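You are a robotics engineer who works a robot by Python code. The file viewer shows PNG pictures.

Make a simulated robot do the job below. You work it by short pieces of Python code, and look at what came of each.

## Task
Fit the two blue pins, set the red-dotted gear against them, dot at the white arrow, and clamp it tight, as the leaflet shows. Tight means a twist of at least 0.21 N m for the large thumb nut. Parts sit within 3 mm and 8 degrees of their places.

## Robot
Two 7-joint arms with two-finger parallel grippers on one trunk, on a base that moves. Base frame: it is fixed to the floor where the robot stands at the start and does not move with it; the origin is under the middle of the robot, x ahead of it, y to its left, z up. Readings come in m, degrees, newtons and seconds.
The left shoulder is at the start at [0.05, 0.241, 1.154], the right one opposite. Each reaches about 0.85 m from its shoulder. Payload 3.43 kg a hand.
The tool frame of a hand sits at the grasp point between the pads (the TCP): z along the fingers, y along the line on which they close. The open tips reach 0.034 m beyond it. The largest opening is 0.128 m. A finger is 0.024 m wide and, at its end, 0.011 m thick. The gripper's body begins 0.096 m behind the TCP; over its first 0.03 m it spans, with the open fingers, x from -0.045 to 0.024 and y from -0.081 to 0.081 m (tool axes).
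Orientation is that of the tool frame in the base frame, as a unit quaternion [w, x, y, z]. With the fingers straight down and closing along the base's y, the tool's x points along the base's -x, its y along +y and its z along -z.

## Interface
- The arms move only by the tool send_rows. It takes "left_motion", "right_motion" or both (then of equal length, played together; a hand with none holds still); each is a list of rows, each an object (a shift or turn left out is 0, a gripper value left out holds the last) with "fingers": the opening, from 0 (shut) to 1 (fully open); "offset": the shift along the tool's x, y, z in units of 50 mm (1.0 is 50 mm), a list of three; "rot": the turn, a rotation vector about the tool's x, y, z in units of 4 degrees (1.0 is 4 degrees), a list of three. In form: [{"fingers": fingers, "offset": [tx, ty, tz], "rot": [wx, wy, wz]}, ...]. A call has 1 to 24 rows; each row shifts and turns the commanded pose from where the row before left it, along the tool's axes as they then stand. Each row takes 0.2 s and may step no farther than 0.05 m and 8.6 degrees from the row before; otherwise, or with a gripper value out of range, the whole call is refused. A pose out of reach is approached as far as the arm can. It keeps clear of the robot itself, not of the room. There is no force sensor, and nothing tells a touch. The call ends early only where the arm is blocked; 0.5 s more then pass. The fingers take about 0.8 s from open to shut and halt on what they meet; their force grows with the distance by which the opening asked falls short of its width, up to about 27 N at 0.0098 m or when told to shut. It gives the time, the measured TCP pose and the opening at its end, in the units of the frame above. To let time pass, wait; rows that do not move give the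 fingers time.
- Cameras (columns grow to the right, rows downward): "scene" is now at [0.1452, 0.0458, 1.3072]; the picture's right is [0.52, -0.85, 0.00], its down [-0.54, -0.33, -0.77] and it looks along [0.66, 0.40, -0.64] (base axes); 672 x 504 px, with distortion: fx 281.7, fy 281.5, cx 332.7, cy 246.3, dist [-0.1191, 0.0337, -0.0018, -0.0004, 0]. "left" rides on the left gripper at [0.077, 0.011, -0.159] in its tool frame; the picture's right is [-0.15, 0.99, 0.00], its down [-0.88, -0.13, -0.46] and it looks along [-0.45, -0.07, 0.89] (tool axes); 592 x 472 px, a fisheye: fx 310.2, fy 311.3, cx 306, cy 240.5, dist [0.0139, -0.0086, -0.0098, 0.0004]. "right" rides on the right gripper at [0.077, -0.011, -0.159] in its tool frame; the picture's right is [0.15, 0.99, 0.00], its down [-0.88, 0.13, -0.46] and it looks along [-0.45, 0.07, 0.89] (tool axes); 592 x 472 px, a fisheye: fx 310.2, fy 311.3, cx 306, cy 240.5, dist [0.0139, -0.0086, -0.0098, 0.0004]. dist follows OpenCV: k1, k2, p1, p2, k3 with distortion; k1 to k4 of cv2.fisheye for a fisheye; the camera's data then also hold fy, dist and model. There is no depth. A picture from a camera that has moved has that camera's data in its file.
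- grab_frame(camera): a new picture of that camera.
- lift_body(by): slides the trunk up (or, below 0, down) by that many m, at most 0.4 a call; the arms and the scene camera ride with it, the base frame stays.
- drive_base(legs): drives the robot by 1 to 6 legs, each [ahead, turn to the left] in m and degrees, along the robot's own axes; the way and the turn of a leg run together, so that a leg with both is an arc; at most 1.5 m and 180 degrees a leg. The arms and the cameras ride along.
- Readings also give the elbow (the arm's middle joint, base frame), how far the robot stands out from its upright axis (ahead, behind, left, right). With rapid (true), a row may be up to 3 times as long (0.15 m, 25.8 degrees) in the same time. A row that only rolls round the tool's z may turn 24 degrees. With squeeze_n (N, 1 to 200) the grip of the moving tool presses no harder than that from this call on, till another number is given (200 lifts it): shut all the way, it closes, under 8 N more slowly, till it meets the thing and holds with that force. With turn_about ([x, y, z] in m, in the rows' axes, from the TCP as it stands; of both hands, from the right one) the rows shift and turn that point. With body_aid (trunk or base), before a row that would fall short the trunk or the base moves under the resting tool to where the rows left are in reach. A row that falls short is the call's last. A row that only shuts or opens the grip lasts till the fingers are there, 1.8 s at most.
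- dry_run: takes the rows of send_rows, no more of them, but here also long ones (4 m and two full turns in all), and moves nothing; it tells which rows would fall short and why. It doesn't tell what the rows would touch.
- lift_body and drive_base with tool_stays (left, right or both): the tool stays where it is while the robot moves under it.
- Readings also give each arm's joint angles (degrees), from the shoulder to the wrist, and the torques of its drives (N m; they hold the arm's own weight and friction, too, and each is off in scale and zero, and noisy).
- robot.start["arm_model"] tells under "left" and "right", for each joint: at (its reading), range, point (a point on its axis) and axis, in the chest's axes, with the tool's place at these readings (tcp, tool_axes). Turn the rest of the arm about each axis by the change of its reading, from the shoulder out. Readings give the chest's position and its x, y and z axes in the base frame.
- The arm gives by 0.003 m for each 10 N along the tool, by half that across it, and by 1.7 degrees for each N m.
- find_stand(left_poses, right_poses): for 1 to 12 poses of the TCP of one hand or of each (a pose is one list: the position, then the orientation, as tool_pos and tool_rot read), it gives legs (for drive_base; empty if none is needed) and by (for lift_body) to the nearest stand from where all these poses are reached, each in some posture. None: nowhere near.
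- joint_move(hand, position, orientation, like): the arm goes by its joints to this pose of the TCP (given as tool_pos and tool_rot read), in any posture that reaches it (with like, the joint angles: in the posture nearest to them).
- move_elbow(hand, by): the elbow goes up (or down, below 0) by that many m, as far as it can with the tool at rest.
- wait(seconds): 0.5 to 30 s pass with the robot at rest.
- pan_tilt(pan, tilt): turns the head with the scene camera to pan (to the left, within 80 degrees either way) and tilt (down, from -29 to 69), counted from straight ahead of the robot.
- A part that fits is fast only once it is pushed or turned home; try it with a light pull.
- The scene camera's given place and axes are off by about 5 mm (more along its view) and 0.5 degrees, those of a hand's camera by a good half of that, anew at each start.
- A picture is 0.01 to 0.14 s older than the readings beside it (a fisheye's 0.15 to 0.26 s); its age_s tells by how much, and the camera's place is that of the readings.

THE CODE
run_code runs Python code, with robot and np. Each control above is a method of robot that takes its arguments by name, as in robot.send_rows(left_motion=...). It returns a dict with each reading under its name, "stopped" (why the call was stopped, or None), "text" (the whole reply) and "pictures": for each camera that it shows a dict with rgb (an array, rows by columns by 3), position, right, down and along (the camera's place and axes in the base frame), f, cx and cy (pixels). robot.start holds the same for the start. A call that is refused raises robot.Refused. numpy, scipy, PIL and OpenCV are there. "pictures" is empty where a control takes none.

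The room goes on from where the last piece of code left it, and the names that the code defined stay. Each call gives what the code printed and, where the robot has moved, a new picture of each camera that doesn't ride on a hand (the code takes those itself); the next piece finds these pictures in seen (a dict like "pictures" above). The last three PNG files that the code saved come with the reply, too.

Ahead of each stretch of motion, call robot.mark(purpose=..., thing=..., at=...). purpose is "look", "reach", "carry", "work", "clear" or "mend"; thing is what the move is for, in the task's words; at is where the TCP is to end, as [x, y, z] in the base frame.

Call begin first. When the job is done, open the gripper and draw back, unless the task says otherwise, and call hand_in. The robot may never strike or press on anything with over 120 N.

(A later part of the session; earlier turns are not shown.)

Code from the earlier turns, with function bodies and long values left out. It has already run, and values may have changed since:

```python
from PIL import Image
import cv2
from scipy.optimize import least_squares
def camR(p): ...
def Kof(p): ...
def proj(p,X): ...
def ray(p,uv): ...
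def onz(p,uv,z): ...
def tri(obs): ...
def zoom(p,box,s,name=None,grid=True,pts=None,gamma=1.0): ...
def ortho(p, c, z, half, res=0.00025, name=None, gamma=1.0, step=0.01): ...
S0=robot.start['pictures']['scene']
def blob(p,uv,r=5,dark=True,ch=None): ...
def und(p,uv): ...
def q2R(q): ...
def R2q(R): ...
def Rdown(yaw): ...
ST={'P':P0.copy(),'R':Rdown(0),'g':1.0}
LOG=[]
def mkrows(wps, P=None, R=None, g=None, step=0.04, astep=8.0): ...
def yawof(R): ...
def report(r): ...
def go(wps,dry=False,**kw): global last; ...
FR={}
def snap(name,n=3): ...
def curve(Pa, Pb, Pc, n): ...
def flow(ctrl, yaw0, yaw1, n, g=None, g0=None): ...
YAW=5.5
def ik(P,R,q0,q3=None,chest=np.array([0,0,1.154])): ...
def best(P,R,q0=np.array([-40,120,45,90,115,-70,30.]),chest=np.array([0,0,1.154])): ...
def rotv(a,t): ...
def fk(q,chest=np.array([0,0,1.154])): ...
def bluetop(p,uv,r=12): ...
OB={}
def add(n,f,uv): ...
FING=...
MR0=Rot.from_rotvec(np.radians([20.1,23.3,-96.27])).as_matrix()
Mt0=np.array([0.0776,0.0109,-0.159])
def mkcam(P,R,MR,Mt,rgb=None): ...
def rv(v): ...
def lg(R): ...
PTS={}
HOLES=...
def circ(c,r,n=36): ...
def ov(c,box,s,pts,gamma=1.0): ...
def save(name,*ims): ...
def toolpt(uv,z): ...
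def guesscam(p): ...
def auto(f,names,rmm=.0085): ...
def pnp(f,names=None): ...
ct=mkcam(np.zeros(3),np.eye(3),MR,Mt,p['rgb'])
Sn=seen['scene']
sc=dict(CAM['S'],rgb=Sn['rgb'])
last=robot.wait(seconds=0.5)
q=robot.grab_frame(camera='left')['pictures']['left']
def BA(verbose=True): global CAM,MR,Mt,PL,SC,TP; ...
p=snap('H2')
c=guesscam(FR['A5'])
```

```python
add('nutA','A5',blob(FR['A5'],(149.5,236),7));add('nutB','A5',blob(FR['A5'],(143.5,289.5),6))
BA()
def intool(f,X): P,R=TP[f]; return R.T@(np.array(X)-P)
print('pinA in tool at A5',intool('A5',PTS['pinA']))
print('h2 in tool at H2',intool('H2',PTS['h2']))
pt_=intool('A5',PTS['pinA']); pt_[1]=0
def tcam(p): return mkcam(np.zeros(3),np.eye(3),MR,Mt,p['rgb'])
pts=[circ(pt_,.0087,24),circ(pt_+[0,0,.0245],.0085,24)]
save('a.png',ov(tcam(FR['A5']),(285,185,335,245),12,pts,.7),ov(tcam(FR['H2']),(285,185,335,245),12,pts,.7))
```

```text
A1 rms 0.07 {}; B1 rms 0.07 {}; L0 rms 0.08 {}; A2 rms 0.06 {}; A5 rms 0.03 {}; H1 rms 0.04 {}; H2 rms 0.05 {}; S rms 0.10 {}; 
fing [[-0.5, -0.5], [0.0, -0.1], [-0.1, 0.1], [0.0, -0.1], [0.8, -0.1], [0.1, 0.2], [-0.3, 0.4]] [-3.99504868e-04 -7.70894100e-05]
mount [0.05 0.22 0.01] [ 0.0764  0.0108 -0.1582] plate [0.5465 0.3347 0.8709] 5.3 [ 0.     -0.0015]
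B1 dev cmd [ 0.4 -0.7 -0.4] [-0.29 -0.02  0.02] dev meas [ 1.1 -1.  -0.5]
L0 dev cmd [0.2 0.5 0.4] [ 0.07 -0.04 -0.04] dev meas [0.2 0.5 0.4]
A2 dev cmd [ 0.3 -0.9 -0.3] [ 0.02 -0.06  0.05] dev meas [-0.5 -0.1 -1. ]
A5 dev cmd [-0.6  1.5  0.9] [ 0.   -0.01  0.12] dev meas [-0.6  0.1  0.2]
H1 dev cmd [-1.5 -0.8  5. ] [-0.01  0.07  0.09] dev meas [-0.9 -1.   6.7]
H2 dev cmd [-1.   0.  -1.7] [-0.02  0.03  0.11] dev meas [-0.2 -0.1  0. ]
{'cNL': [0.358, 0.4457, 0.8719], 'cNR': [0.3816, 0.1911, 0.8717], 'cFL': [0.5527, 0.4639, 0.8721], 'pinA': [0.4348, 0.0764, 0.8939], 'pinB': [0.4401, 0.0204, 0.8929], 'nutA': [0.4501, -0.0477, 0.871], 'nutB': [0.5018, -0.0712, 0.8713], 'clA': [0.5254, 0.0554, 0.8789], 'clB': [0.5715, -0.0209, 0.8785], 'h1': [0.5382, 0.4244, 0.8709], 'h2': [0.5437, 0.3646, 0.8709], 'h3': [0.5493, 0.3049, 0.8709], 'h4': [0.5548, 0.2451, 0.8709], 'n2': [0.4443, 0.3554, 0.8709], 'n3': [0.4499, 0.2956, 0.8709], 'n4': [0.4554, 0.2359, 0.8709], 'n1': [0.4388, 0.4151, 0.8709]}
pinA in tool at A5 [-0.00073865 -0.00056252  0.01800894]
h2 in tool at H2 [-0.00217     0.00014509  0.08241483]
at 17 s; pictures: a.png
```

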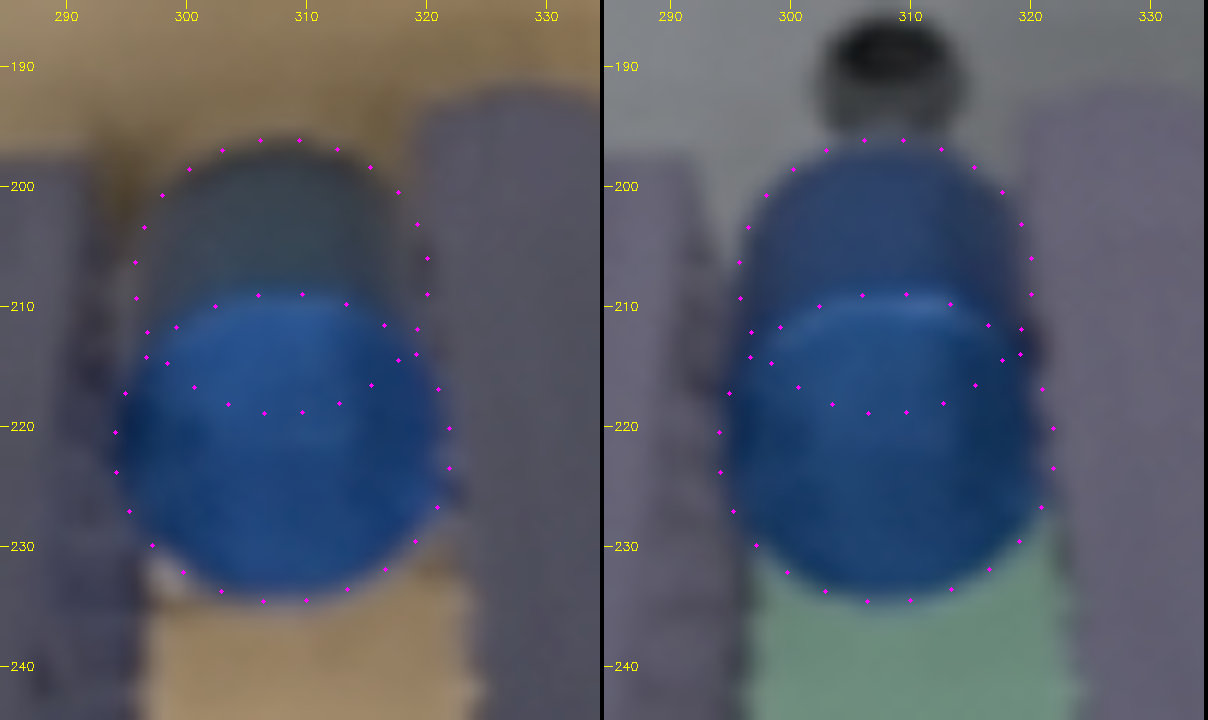

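```python
HOLD={'n':2}
pinT=pt_.copy()
def tmove(d): return ST['P']+ST['R']@np.array(d)
go([{'p':tmove([-.0015,.00015,.021]),'n':2},HOLD])
p=snap('H3'); auto('H3',['h1','h3','h4','n3','n4','cFL']); pnp('H3'); print(intool('H3',PTS['h2'])-pinT)
Sn=seen['scene']; sc=dict(CAM['S'],rgb=Sn['rgb'])
save('a.png',ov(CAM['H3'],(270,175,345,245),10,[circ(PTS['h2'],.0052,16)],.7),zoom(sc,(280,220,325,270),14,gamma=.7))
```

```text
t 17.5 stopped None pos [0.5433 0.3649 0.9332] err mm [-0.8  0.4 -0.8] rot err [-0.11 -0.01  0.23] w 0.0166
  q [107.3, 48.5, -115.6, 74.6, 104.4, -81.2, 28.2] tau [9.44, -1.73, 7.65, -1.61, -0.11, 0.07, 0.0] chest [0.0007, 0.0001, 1.1528]
H3 {'h1': [-0.6, -1.1], 'h3': [-0.1, -0.8], 'h4': [0.2, -0.7], 'n3': [0.1, -0.3], 'n4': [0.3, -0.2], 'cFL': [-0.7, -1.3]}
H3 pnp P [0.5438 0.365  0.9344] vs cmd [-0.3  0.5  0.4] rot [-0.01  0.08  0.14] rms 0.03
[ 0.00076817 -0.00037202  0.04542739]
at 18 s; pictures: scene, a.png
```

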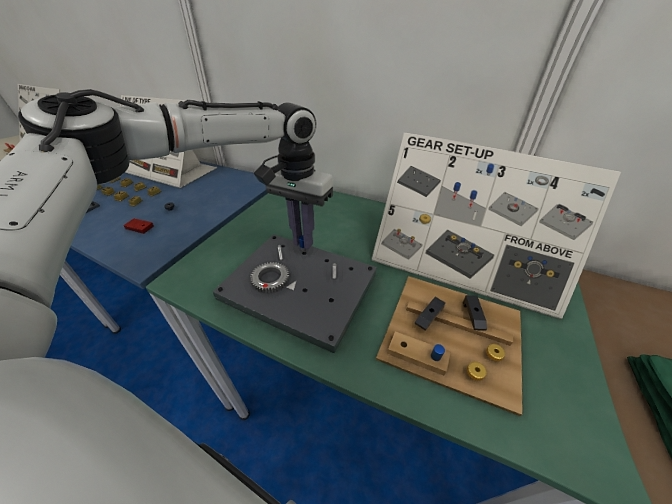

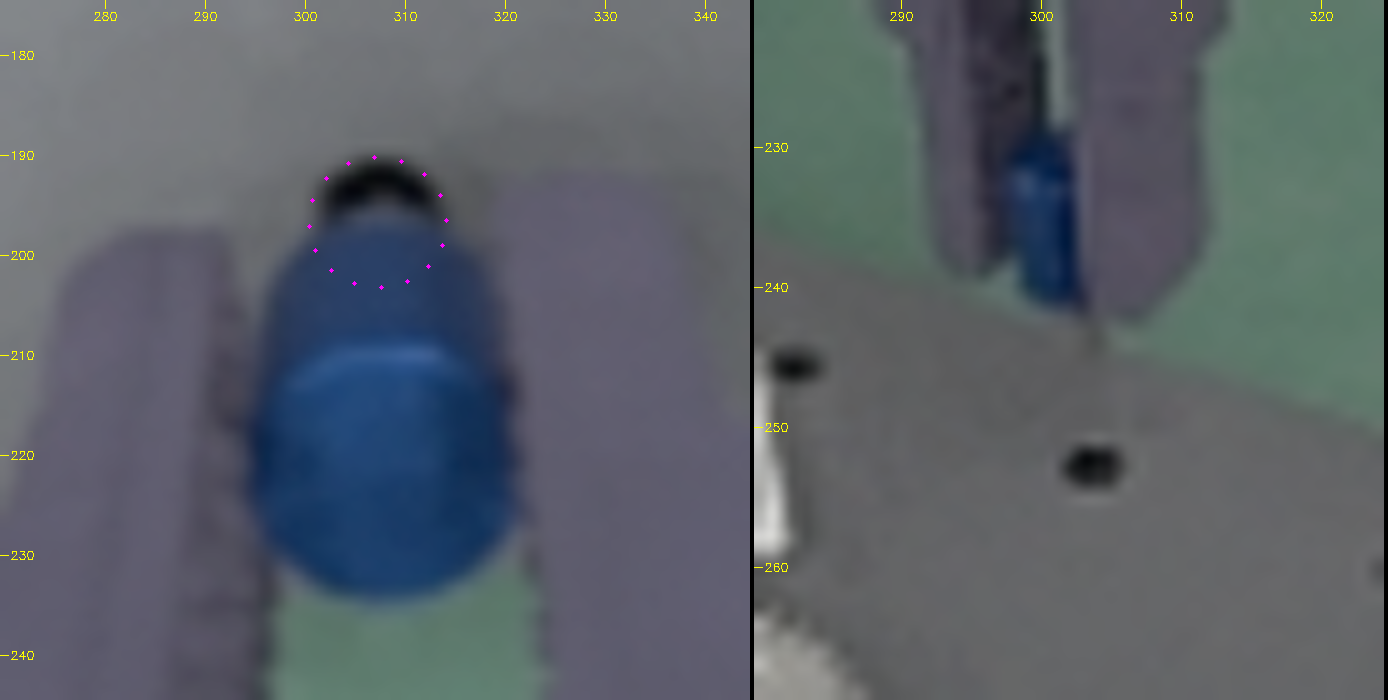

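```python
HOLD={'n':3}
robot.mark(purpose='work',thing='first blue pin',at=[.5431,.3646,.911])
go([{'p':tmove([.0004,-.0003,.014]),'n':4},HOLD])
p=snap('H4'); auto('H4',['h1','h3','h4','n3','n4','cFL']); pnp('H4'); print(intool('H4',PTS['h2'])-pinT)
pts=[circ(pinT,.0087,24),circ(pinT+[0,0,.0245],.0085,24)]
save('a.png',ov(tcam(p),(270,175,345,245),10,pts,.7))
```

```text
t 19.0 stopped None pos [0.5427 0.3653 0.9212] err mm [-1.   1.1  1.2] rot err [-0.11 -0.01  0.23] w 0.0166
  q [107.4, 48.2, -117.8, 75.1, 105.1, -79.0, 28.4] tau [8.73, -2.67, 7.82, -1.92, -0.02, 0.01, -0.02] chest [-0.0004, -0.0006, 1.1522]
H4 {'h1': [1.3, -0.6], 'h3': [1.3, -0.3], 'h4': [1.0, -0.1], 'n3': [1.2, -0.4], 'n4': [0.8, -0.3], 'cFL': [1.0, -0.8]}
H4 pnp P [0.543  0.3642 0.9214] vs cmd [-0.7 -0.   1.4] rot [ 0.02 -0.    0.14] rms 0.02
[-4.10302755e-05  3.30669236e-04  3.24440169e-02]
at 19 s; pictures: scene, a.png
```

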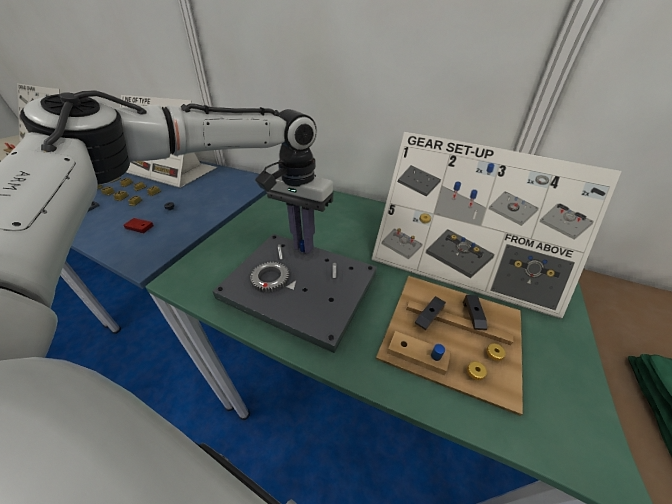

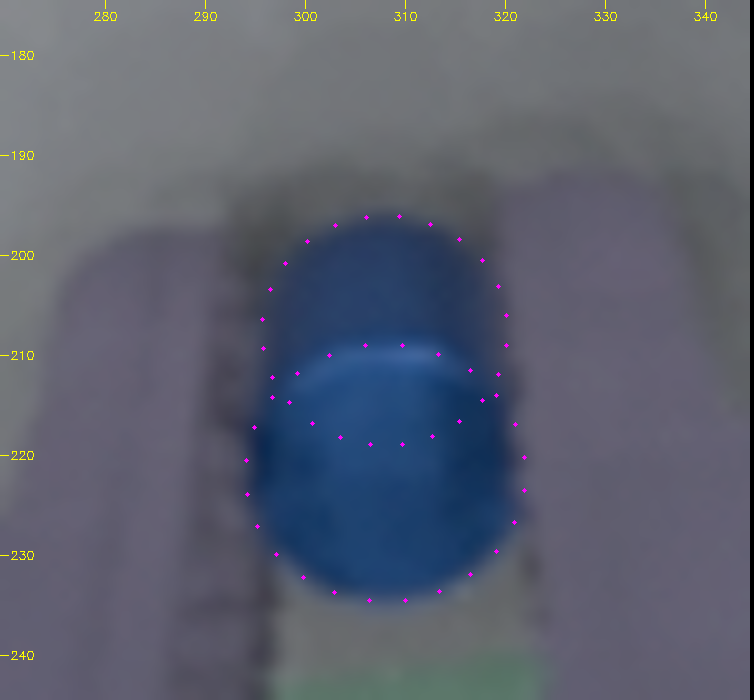

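```python
go([{'p':tmove([0,.0002,.008]),'n':3},{'p':tmove([0,.0002,.012]),'n':2},HOLD])
p=snap('H5');p['contact']=True; auto('H5',['h1','h3','h4','n3','n4','cFL']); pnp('H5'); print(intool('H5',PTS['h2'])-pinT)
save('a.png',ov(tcam(p),(270,175,345,245),10,pts,.7))
```

```text
t 20.7 stopped None pos [0.5427 0.3651 0.9112] err mm [-1.   0.7  3.2] rot err [ 0.01 -0.11  0.23] w 0.0166
  q [106.1, 48.2, -117.7, 75.1, 104.6, -77.9, 28.5] tau [6.77, -2.57, 5.66, -1.31, 0.15, 0.17, -0.06] chest [0.0002, -0.0009, 1.1527]
H5 {'h1': [1.1, -0.7], 'h3': [1.3, -0.5], 'h4': [1.2, -0.3], 'n3': [1.5, -0.3], 'n4': [1.2, -0.3], 'cFL': [0.8, -0.7]}
H5 pnp P [0.5429 0.3641 0.9117] vs cmd [-0.8 -0.3  3.7] rot [ 0.05 -0.09  0.17] rms 0.05
[-7.46241280e-05  3.51310055e-04  2.28171620e-02]
at 21 s; pictures: scene, a.png
```

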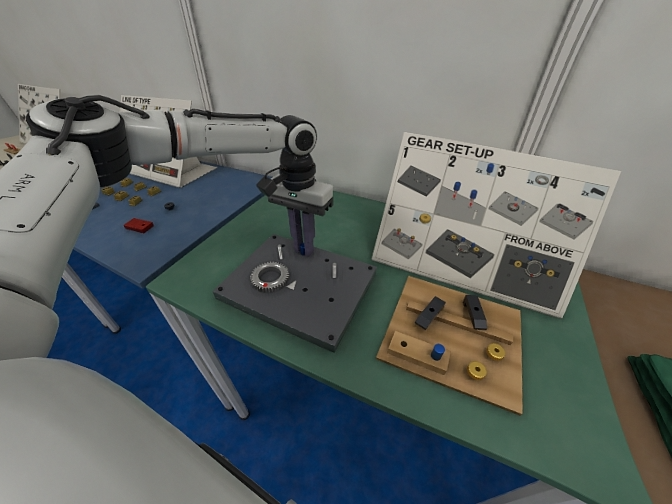

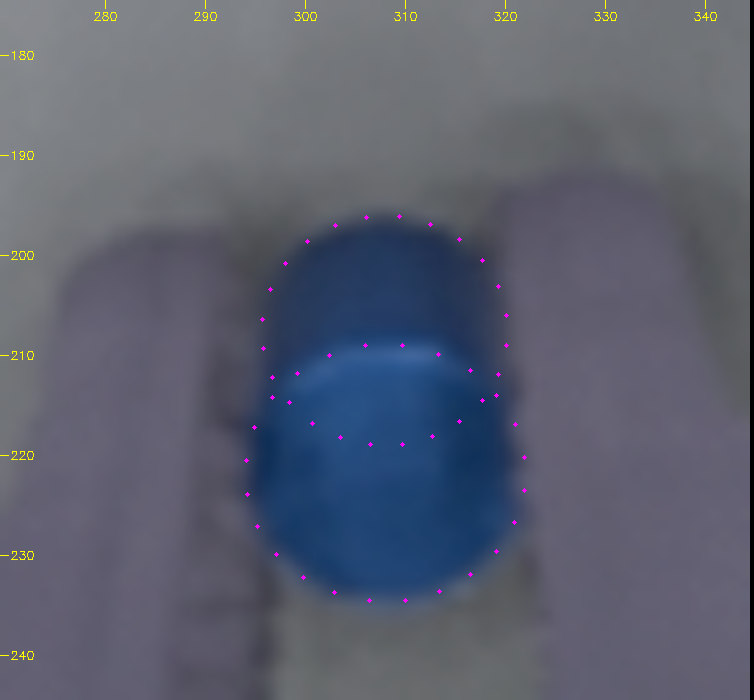

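```python
go([{'p':tmove([0,0,.004]),'n':2},HOLD])
p=snap('H6');p['contact']=True; auto('H6',['h1','h3','h4','n3','n4','cFL']); pnp('H6'); print(intool('H6',PTS['h2'])-pinT)
save('a.png',ov(tcam(p),(270,175,345,245),10,pts,.7))
```

```text
t 21.8 stopped None pos [0.5427 0.365  0.9112] err mm [-1.   0.6  7.2] rot err [ 0.01 -0.11  0.34] w 0.0166
  q [105.9, 48.1, -117.6, 74.9, 104.5, -78.0, 28.4] tau [4.87, -3.09, 3.66, -0.86, 0.23, 0.63, 0.0] chest [0.0006, 0.0001, 1.1511]
H6 {'h1': [1.0, -0.8], 'h3': [1.2, -0.4], 'h4': [1.1, -0.0], 'n3': [1.0, -0.1], 'n4': [0.9, 0.1], 'cFL': [0.8, -1.0]}
H6 pnp P [0.5429 0.3641 0.9117] vs cmd [-0.8 -0.3  7.7] rot [ 0.11 -0.11  0.17] rms 0.04
[-4.41164508e-05  3.70434116e-04  2.27949895e-02]
at 22 s; pictures: scene, a.png
```

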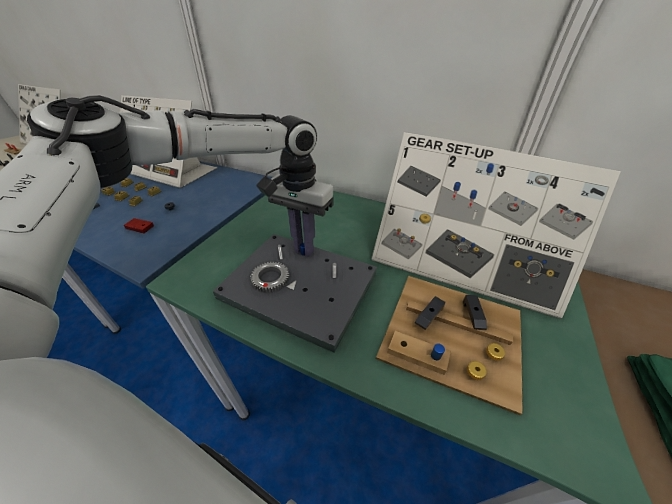

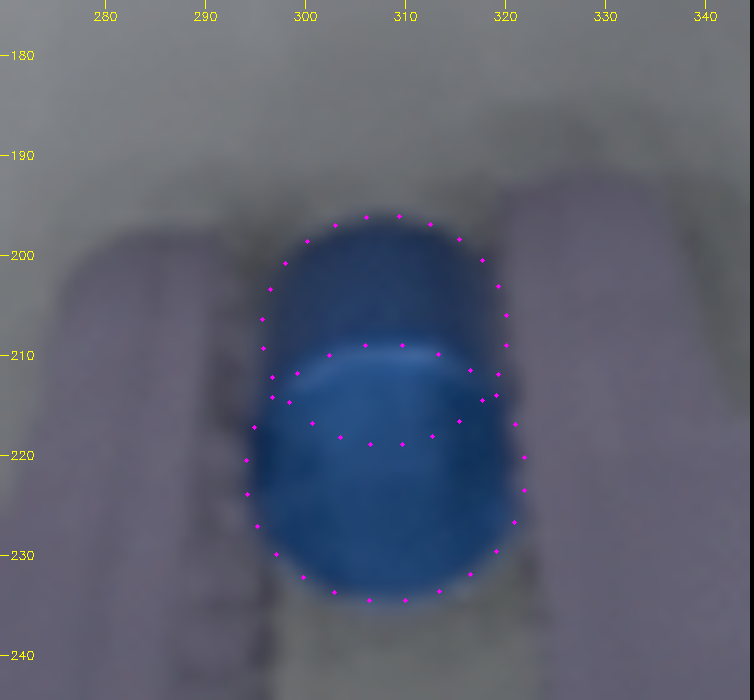

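```python
def jac(q):
    J=np.zeros((6,7));p0,r0,_=fk(q)
    for i in range(7):
        d=np.array(q,float);d[i]+=.01;p1,r1,_=fk(d);J[:3,i]=(p1-p0)/np.radians(.01);J[3:,i]=lg(r1@r0.T)/np.radians(.01)
    return J
def wrench(r,r0):
    J=jac(r['left_joint angles']);d=np.array(r['left_joint torques'])-np.array(r0['left_joint torques'])
    W=1/np.array([.5,.5,.2,.15,.06,.06,.05])
    return np.linalg.lstsq(J[:3].T*W[:,None],d*W,rcond=None)[0].round(1)
print('force on env',wrench(LOG[-2][0],LOG[-3][0]),wrench(LOG[-1][0],LOG[-3][0]), jac(last['left_joint angles'])[2].round(2))
go([{'p':tmove([0,0,-.007]),'n':2}])
go([{'n':1},{'p':tmove([0,0,-.006]),'n':3},HOLD],squeeze_n=2)
p=snap('H7');p['contact']=True; auto('H7',['h1','h3','h4','n3','n4','cFL']); pnp('H7'); print(intool('H7',PTS['h2'])-pinT)
top=PTS['h2']+[0,0,.0228]
save('a.png',ov(tcam(p),(270,175,345,245),10,pts,.7),ov(CAM['H7'],(270,175,345,245),10,[circ(top,.0087,24),circ(PTS['h2'],.009,24)],.7))
```

```text
force on env [ 0.3 -0.7 -6.9] [  2.   -1.5 -14.3] [ 0.49 -0.03  0.29 -0.08 -0.    0.    0.  ]
t 22.5 stopped None pos [0.5442 0.3648 0.9127] err mm [0.5 0.4 1.7] rot err [-0.11 -0.01  0.23] w 0.0166
  q [106.0, 48.2, -117.4, 74.8, 104.6, -78.2, 28.3] tau [8.3, -1.87, 7.6, -1.92, -0.13, 0.18, -0.1] chest [0.0001, -0.0009, 1.1515]
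t 24.0 stopped None pos [0.5424 0.3638 0.918 ] err mm [-1.3 -0.6  1. ] rot err [-0.11 -0.01  0.23] w 0.0179
  q [106.5, 48.3, -117.1, 74.9, 104.6, -79.0, 28.4] tau [8.79, -2.84, 7.62, -1.61, -0.09, 0.05, -0.05] chest [0.0, -0.0009, 1.1518]
H7 {'h1': [-0.6, -1.4], 'h3': [-0.8, -1.0], 'h4': [-0.7, -0.6], 'n3': [-1.0, -1.0], 'n4': [-0.9, -0.6], 'cFL': [-0.5, -1.4]}
H7 pnp P [0.5433 0.3642 0.918 ] vs cmd [-0.4 -0.2  1. ] rot [-0.04 -0.02  0.12] rms 0.04
[0.00026844 0.00037661 0.02911413]
at 24 s; pictures: scene, a.png
```

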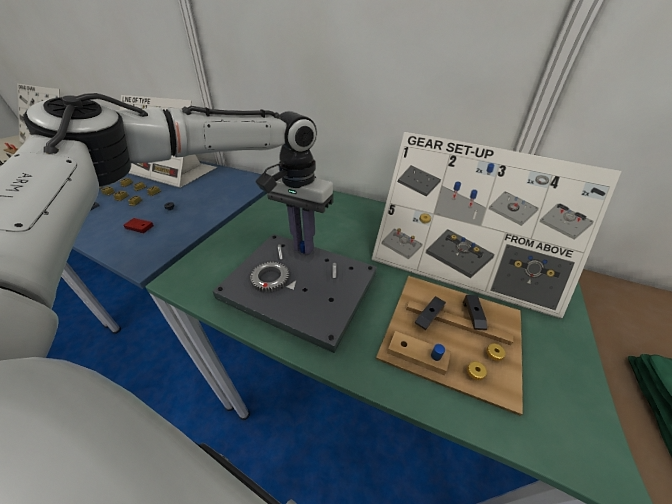

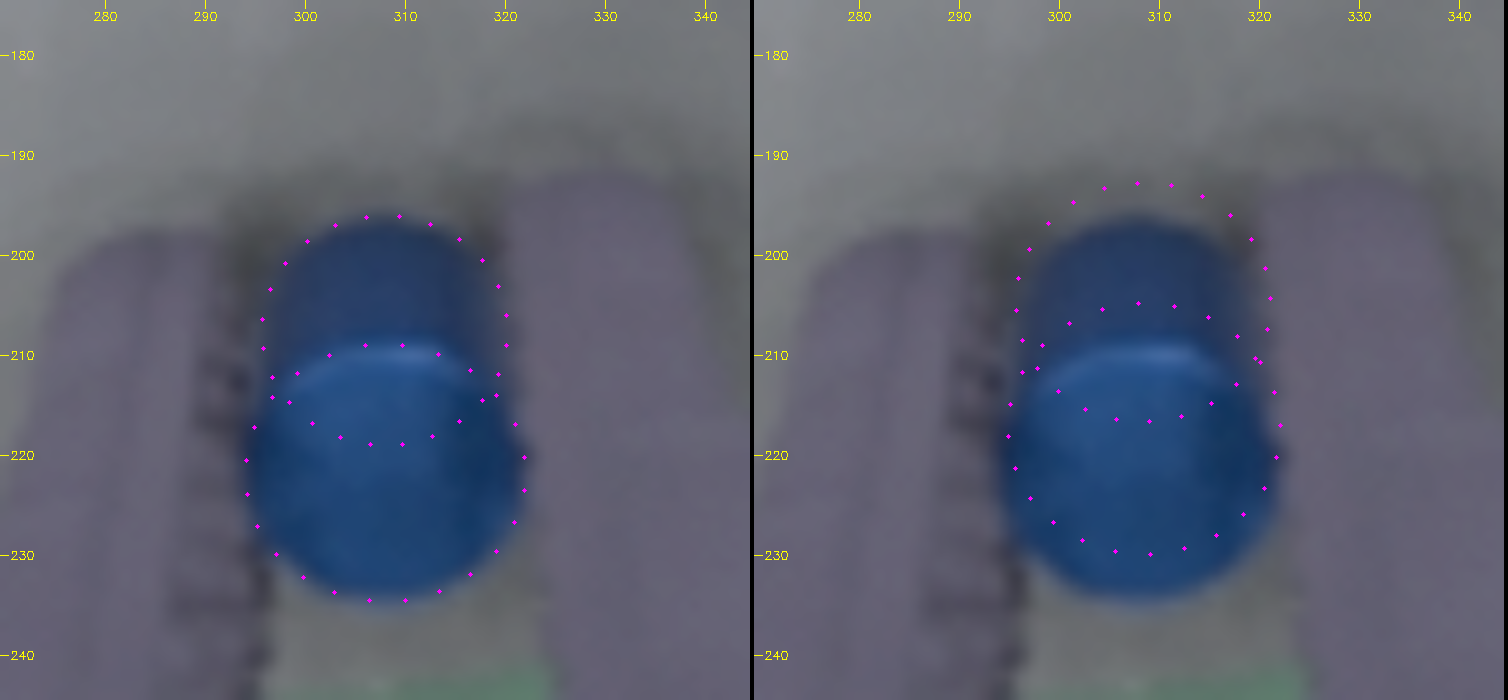

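```python
pb=PTS['pinB']
ims=[]
for f,s in(('A5',10),('A2',10),('B1',14),('L0',16)):
    c=CAM[f];u,v=proj(c,pb-[0,0,.011]).round().astype(int);r=int(280/s)
    ims.append(ov(c,(u-r,v-r,u+r,v+r),s,[circ(pb,.009,24),circ(pb-[0,0,.022],.009,24)],.7))
save('a.png',*ims[:2]);save('b.png',*ims[2:])
save('c.png',*[ortho(CAM[f],(.435,.05),.871,(.03,.06),.0003) for f in('A2','B1','L0')])
```

```text
at 24 s; pictures: a.png, b.png, c.png
```

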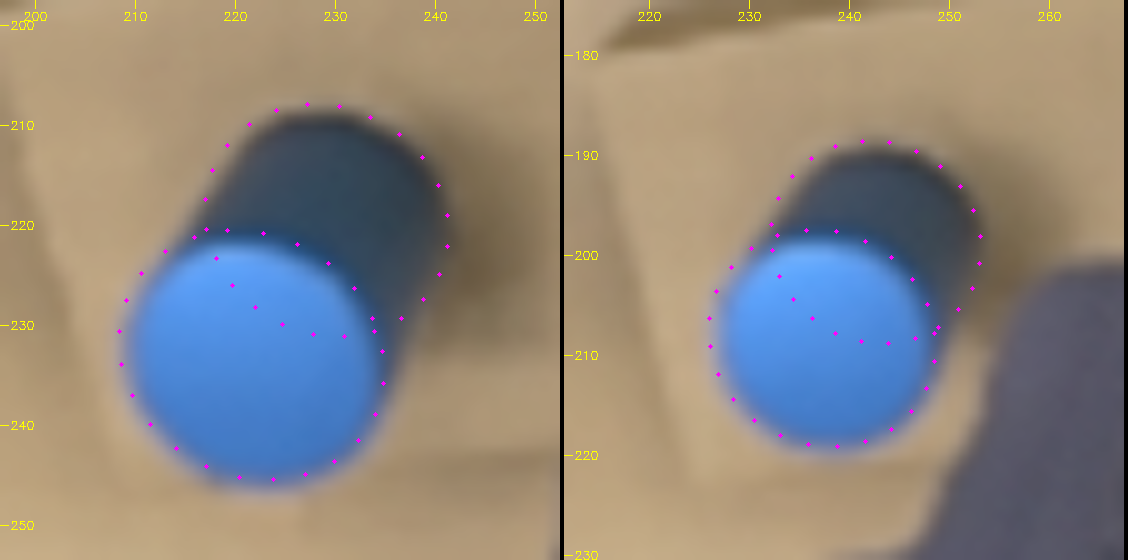

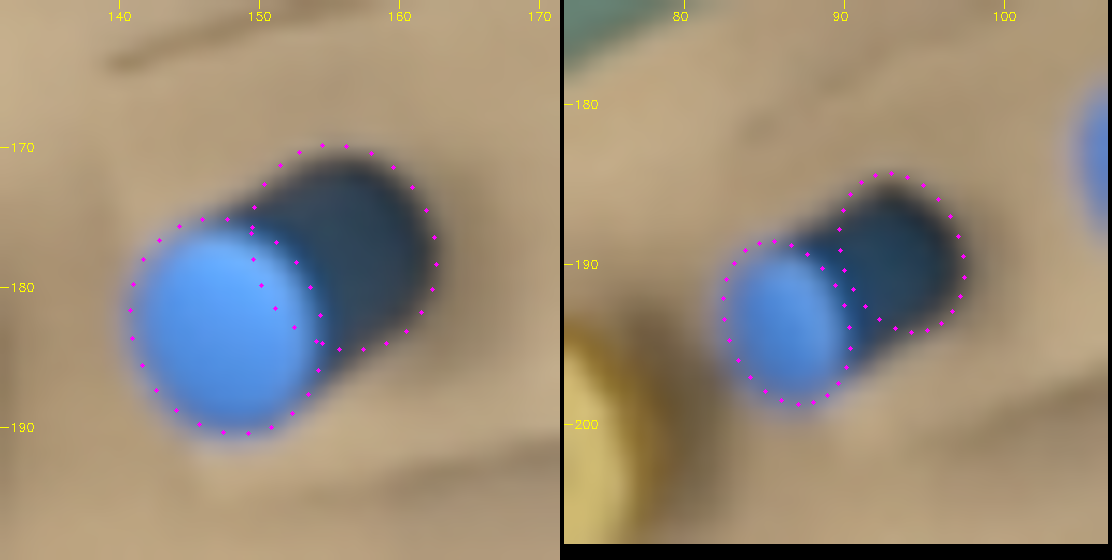

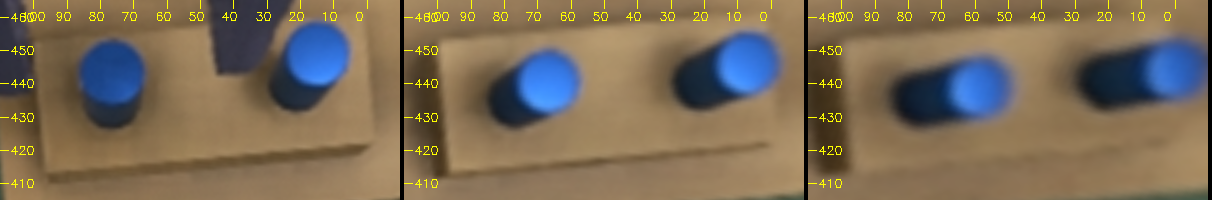

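```python
robot.mark(purpose='work',thing='first blue pin',at=[.5431,.3646,.911])
Pz=ST['P'].copy()
go([{'g':0,'n':2},{'p':Pz+[0,0,.013],'n':2},{'n':1},{'p':Pz+[0,0,-.005],'n':4},{'p':Pz+[0,0,-.020],'n':4},HOLD],squeeze_n=200)
free0=LOG[-2][0]
print(wrench(last,free0))
p=snap('H8');p['contact']=True; auto('H8',['h1','h3','h4','n3','n4','cFL']); pnp('H8'); print(intool('H8',PTS['h2'])-pinT)
save('a.png',ov(tcam(p),(270,175,345,245),10,pts,.7),ov(CAM['H8'],(270,175,345,245),10,[circ(top,.0087,24),circ(PTS['h2'],.009,24)],.7))
```

```text
t 27.3 stopped None pos [0.5441 0.3639 0.909 ] err mm [ 0.4 -0.5 12. ] rot err [ 0.26 -0.56  0.34] w 0.0165
  q [106.1, 48.0, -118.3, 74.9, 104.6, -77.1, 28.5] tau [2.27, -3.3, 1.72, 0.35, 0.58, 0.87, -0.04] chest [-0.0017, -0.0013, 1.152]
[  2.3  -3.3 -21.2]
H8 {'h1': [-0.5, 0.3], 'h3': [0.2, 0.5], 'h4': [0.4, 0.7], 'n3': [-0.1, 1.2], 'n4': [0.3, 1.3], 'cFL': [-0.5, -0.0]}
H8 pnp P [0.5436 0.364  0.9096] vs cmd [-0.1 -0.4 12.6] rot [ 0.25 -0.52  0.2 ] rms 0.04
[0.00092133 0.00041119 0.02070141]
at 27 s; pictures: scene, a.png
```

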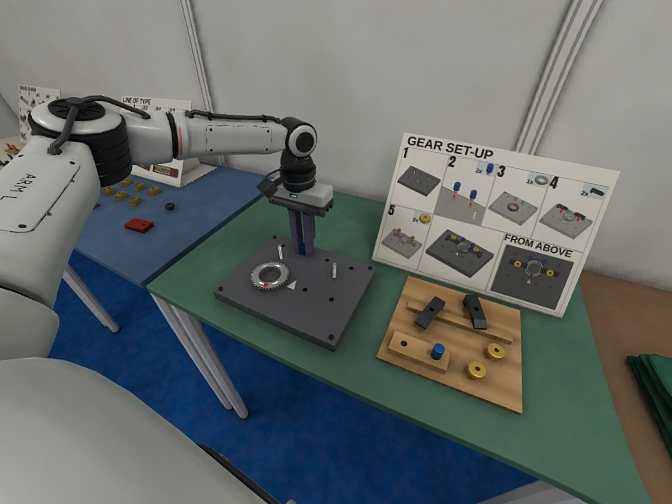

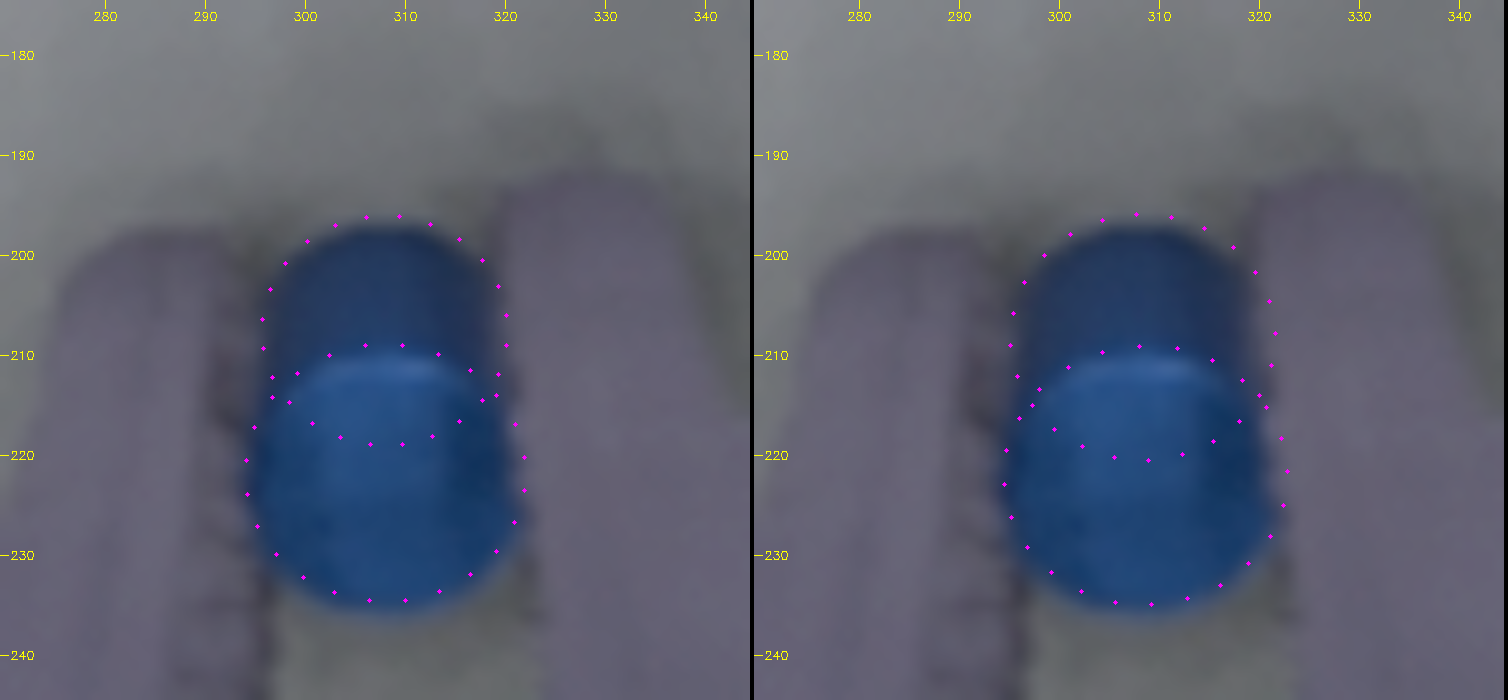

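```python
go([{'p':tmove([0,0,-.0095]),'n':2}])
go([{'n':2},{'p':tmove([0,0,-.0075]),'n':3},HOLD],squeeze_n=2)
p=snap('H9');p['contact']=True; auto('H9',['h1','h3','h4','n3','n4','cFL']); pnp('H9'); print(intool('H9',PTS['h2'])-pinT)
save('a.png',ov(tcam(p),(270,175,345,245),10,pts,.7),ov(CAM['H9'],(270,175,345,245),10,[circ(top,.0087,24),circ(PTS['h2'],.009,24)],.7))
```

```text
t 28.1 stopped None pos [0.5441 0.3641 0.9091] err mm [ 0.4 -0.3  2.6] rot err [ 0.02 -0.34  0.23] w 0.0165
  q [106.2, 48.2, -118.2, 75.2, 104.6, -77.3, 28.5] tau [6.98, -1.47, 6.04, -1.05, 0.1, -0.32, -0.08] chest [0.0002, -0.0003, 1.15]
t 29.8 stopped None pos [0.5435 0.3652 0.9117] err mm [-0.2  0.8 -2.3] rot err [ 0.23 -0.1   0.12] w 0.0176
  q [106.5, 48.0, -117.9, 75.1, 104.6, -78.2, 28.5] tau [8.79, -2.34, 7.71, -1.82, -0.04, 0.02, -0.05] chest [0.0005, -0.0, 1.1502]
H9 {'h1': [0.7, -0.4], 'h3': [1.8, -0.2], 'h4': [1.9, -0.1], 'n3': [2.2, 0.6], 'n4': [2.2, 0.4], 'cFL': [0.2, -0.5]}
H9 pnp P [0.5432 0.3642 0.9133] vs cmd [-0.6 -0.2 -0.7] rot [0.34 0.06 0.04] rms 0.04
[0.00011533 0.00010953 0.02438609]
at 30 s; pictures: scene, a.png
```

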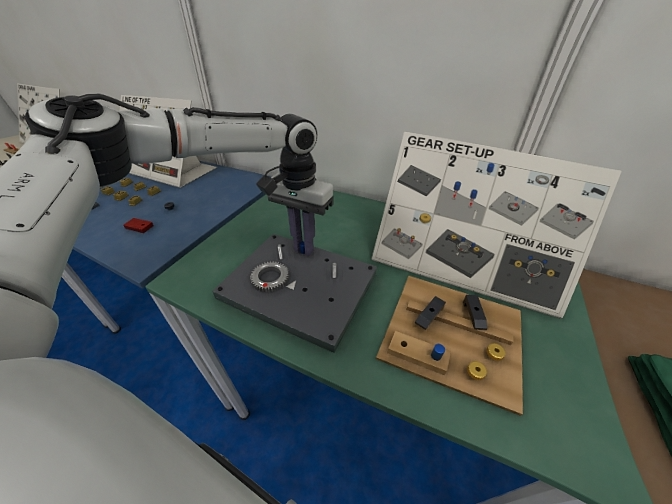

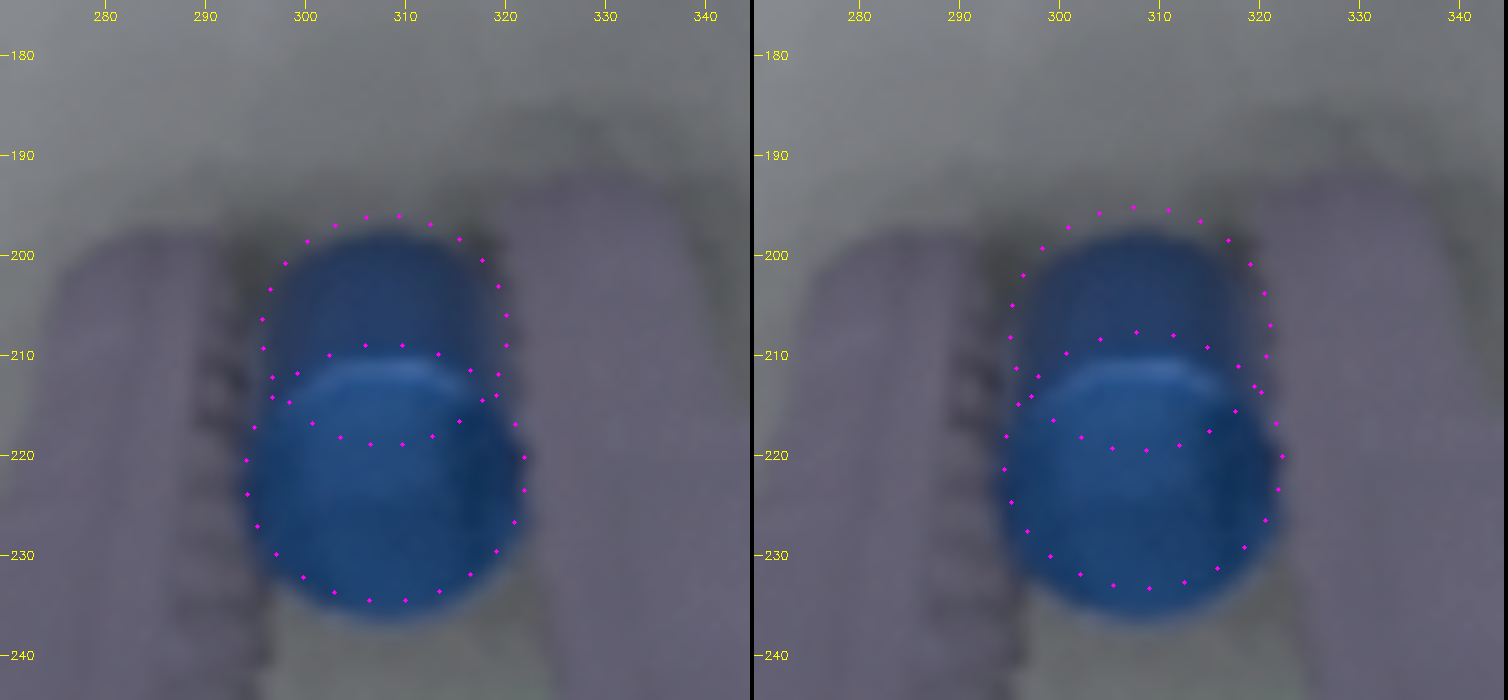

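```python
def samp(c,X,ch=None):
    uv=proj(c,X).astype(np.float32); a=c['rgb'].astype(np.float32)@np.float32([.299,.587,.114])
    return cv2.remap(a,uv[...,0].reshape(-1,uv.shape[-2]),uv[...,1].reshape(-1,uv.shape[-2]),cv2.INTER_CUBIC).reshape(uv.shape[:-1])
ex=np.array([np.cos(PL[3]),np.sin(PL[3]),0]);ey=np.array([-np.sin(PL[3]),np.cos(PL[3]),0])
import matplotlib; matplotlib.use('Agg'); import matplotlib.pyplot as plt
fig,axs=plt.subplots(2,1,figsize=(10,8))
c0=np.array([.4348,.0764,.871])
for f in('A5','A2','A1','B1','L0'):
    s=np.arange(.014,.030,.0001);t=np.linspace(-.017,-.008,12)
    X=c0+s[None,:,None]*ey+t[:,None,None]*ex; pr=samp(CAM[f],X).mean(0); axs[0].plot(s*1000,pr,label=f)
    s=np.arange(-.028,-.012,.0001);t=np.linspace(-.035,-.02,12)
    X=c0+s[None,:,None]*ex+t[:,None,None]*ey; pr=samp(CAM[f],X).mean(0); axs[1].plot(s*1000,pr,label=f)
    print(f,CAM[f]['position'].round(3))
axs[0].legend();axs[0].grid();axs[1].grid();plt.savefig('a.png');plt.close()
```

```text
Traceback (most recent call last):
  File "code34", line 6, in <module>
    import matplotlib; matplotlib.use('Agg'); import matplotlib.pyplot as plt
    ^^^^^^^^^^^^^^^^^
ModuleNotFoundError: No module named 'matplotlib'
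at 30 s; pictures: none, as the robot has not moved
```

```python
def plot(curves,name=None,W=900,H=400):
    a=np.full((H,W,3),255,np.uint8);xs=np.concatenate([c[0] for c in curves]);ys=np.concatenate([c[1] for c in curves])
    x0,x1,y0,y1=xs.min(),xs.max(),ys.min(),ys.max();cols=[(255,0,0),(0,150,0),(0,0,255),(0,0,0),(200,0,200),(0,180,180)]
    for x in np.arange(np.ceil(x0),x1,1 if x1-x0<30 else 10):
        X=int((x-x0)/(x1-x0)*(W-1));cv2.line(a,(X,0),(X,H),(220,220,220),1);cv2.putText(a,'%g'%x,(X,12),0,.4,(0,0,0),1)
    for i,(x,y,l) in enumerate(curves):
        P=np.c_[(x-x0)/(x1-x0)*(W-1),(y1-y)/(y1-y0)*(H-21)+20].astype(np.int32);cv2.polylines(a,[P],False,cols[i%6],1);cv2.putText(a,l,(5,40+15*i),0,.5,cols[i%6],1)
    if name: Image.fromarray(a).save(name)
    return a
c0=np.array([.4348,.0764,.871]);A=[];B=[]
for f in('A5','A2','A1','B1','L0'):
    s=np.arange(.014,.030,.0001);t=np.linspace(-.018,-.013,12)
    X=c0+s[None,:,None]*ey+t[:,None,None]*ex; A.append((s*1000,samp(CAM[f],X).mean(0),f))
    s=np.arange(-.028,-.012,.0001);t=np.linspace(-.035,-.02,12)
    X=c0+s[None,:,None]*ex+t[:,None,None]*ey; B.append((s*1000,samp(CAM[f],X).mean(0),f))
    print(f,CAM[f]['position'].round(3))
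Image.fromarray(np.vstack([plot(A),plot(B)])).save('a.png')
```

```text
A5 [0.357 0.08  1.07 ]
A2 [0.357 0.078 1.113]
A1 [0.359 0.134 1.211]
B1 [0.363 0.204 1.198]
L0 [0.37  0.4   1.303]
at 30 s; pictures: a.png
```

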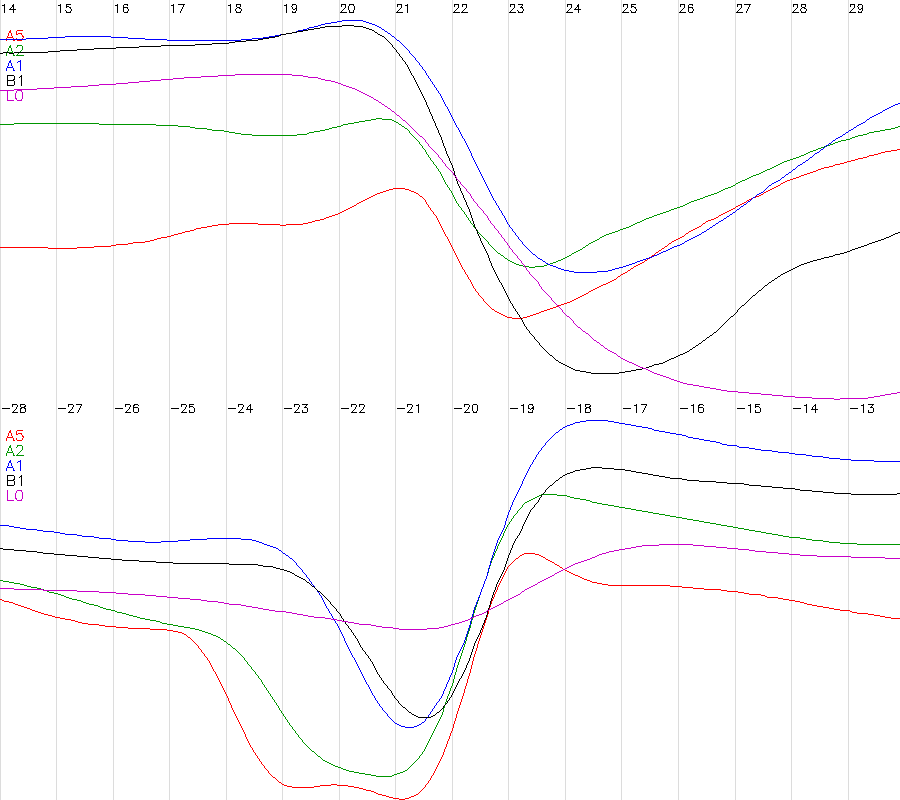

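```python
robot.mark(purpose='work',thing='first blue pin',at=[.5431,.3646,.909])
go([{'p':tmove([0,0,.011]),'g':0,'n':3},HOLD],squeeze_n=200)
print(wrench(last,free0))
p=snap('H10');p['contact']=True; auto('H10',['h1','h3','h4','n3','n4','cFL']); pnp('H10')
save('a.png',ov(CAM['H10'],(270,175,345,245),10,[circ(top,.0087,24),circ(PTS['h2'],.009,24)],.7))
```

```text
t 31.1 stopped None pos [0.5443 0.3658 0.9077] err mm [0.6 1.4 4.7] rot err [ 0.24 -0.22  0.12] w 0.0168
  q [105.8, 48.0, -117.7, 74.9, 104.2, -77.7, 28.5] tau [5.42, -2.88, 4.15, -0.49, 0.37, 0.27, -0.05] chest [-0.002, -0.0008, 1.151]
[  0.2  -1.6 -11.2]
H10 {'h1': [0.8, 0.3], 'h3': [2.0, 0.1], 'h4': [1.9, 0.3], 'n3': [2.3, 0.9], 'n4': [2.1, 0.6], 'cFL': [0.4, 0.1]}
H10 pnp P [0.5436 0.3647 0.909 ] vs cmd [-0.1  0.3  6. ] rot [ 0.35 -0.15  0.11] rms 0.04
at 31 s; pictures: scene, a.png
```

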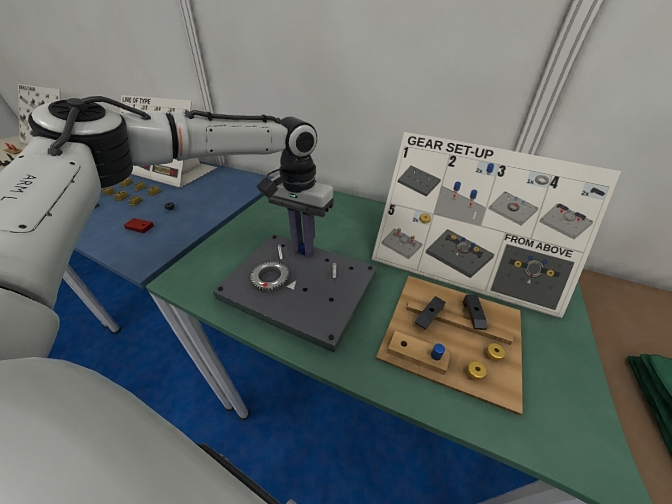

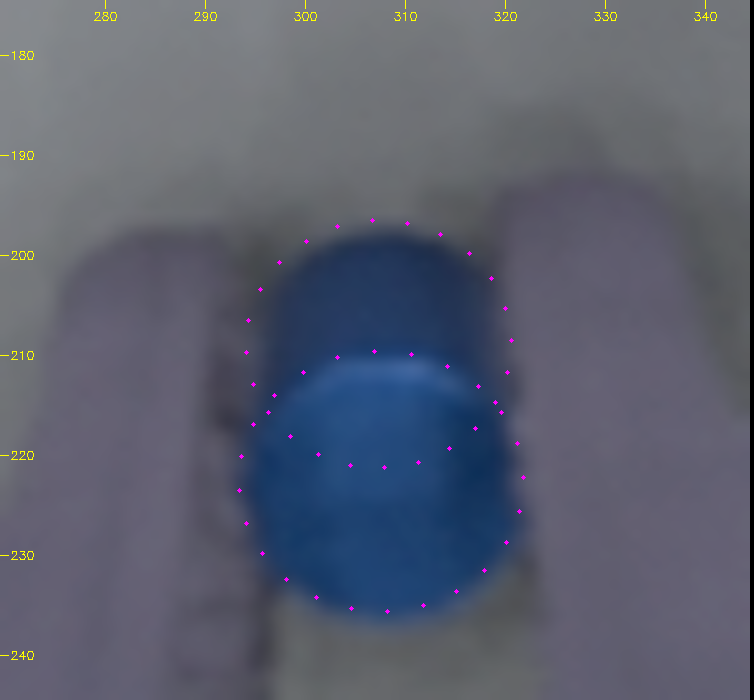

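```python
def lift_flow(lift,ctrl,yaw1,n,g=None,nl=2):
    # straight lift, then a bezier through ctrl
    P=ST['P'].copy(); y0=yawof(ST['R']); sv=dict(ST)
    up=[{'p':P+[0,0,lift*.3],'n':1},{'p':P+[0,0,lift],'n':nl-1}]
    ST['P']=P+[0,0,lift]; w=flow(ctrl,y0,yaw1,n,g=g); ST.update(sv); return up+w
robot.mark(purpose='clear',thing='first blue pin',at=[.5437,.3644,.94])
go([{'p':tmove([0,0,-.004]),'g':.27,'n':1},{'n':1}])
pb=PTS['pinB']
robot.mark(purpose='reach',thing='second blue pin',at=[pb[0],pb[1],.912])
P=ST['P']
go(lift_flow(.035,[[P[0],P[1],1.02],[pb[0],pb[1],1.02],[pb[0],pb[1],.938]],YAW,12)+[HOLD])
p=snap('C1'); zoom(p,(150,120,480,330),4,'a.png')
```

```text
t 32.0 stopped None pos [0.542  0.3648 0.9088] err mm [-1.7  0.4  1.8] rot err [0.11 0.12 0.12] w 0.0346
  q [105.6, 48.1, -117.6, 74.6, 104.6, -78.0, 28.1] tau [7.32, -2.33, 6.26, -1.53, -0.15, 0.28, -0.01] chest [-0.0016, -0.0007, 1.1509]
t 35.5 stopped None pos [0.4405 0.0208 0.9356] err mm [ 0.4  0.4 -2.4] rot err [0.1  0.23 0.12] w 0.0346
  q [109.9, 13.0, -111.4, 92.7, 109.5, -73.4, 78.9] tau [9.2, 1.35, 7.65, -1.92, -0.05, 0.03, -0.03] chest [-0.0005, -0.0002, 1.1541]
at 36 s; pictures: scene, a.png
```

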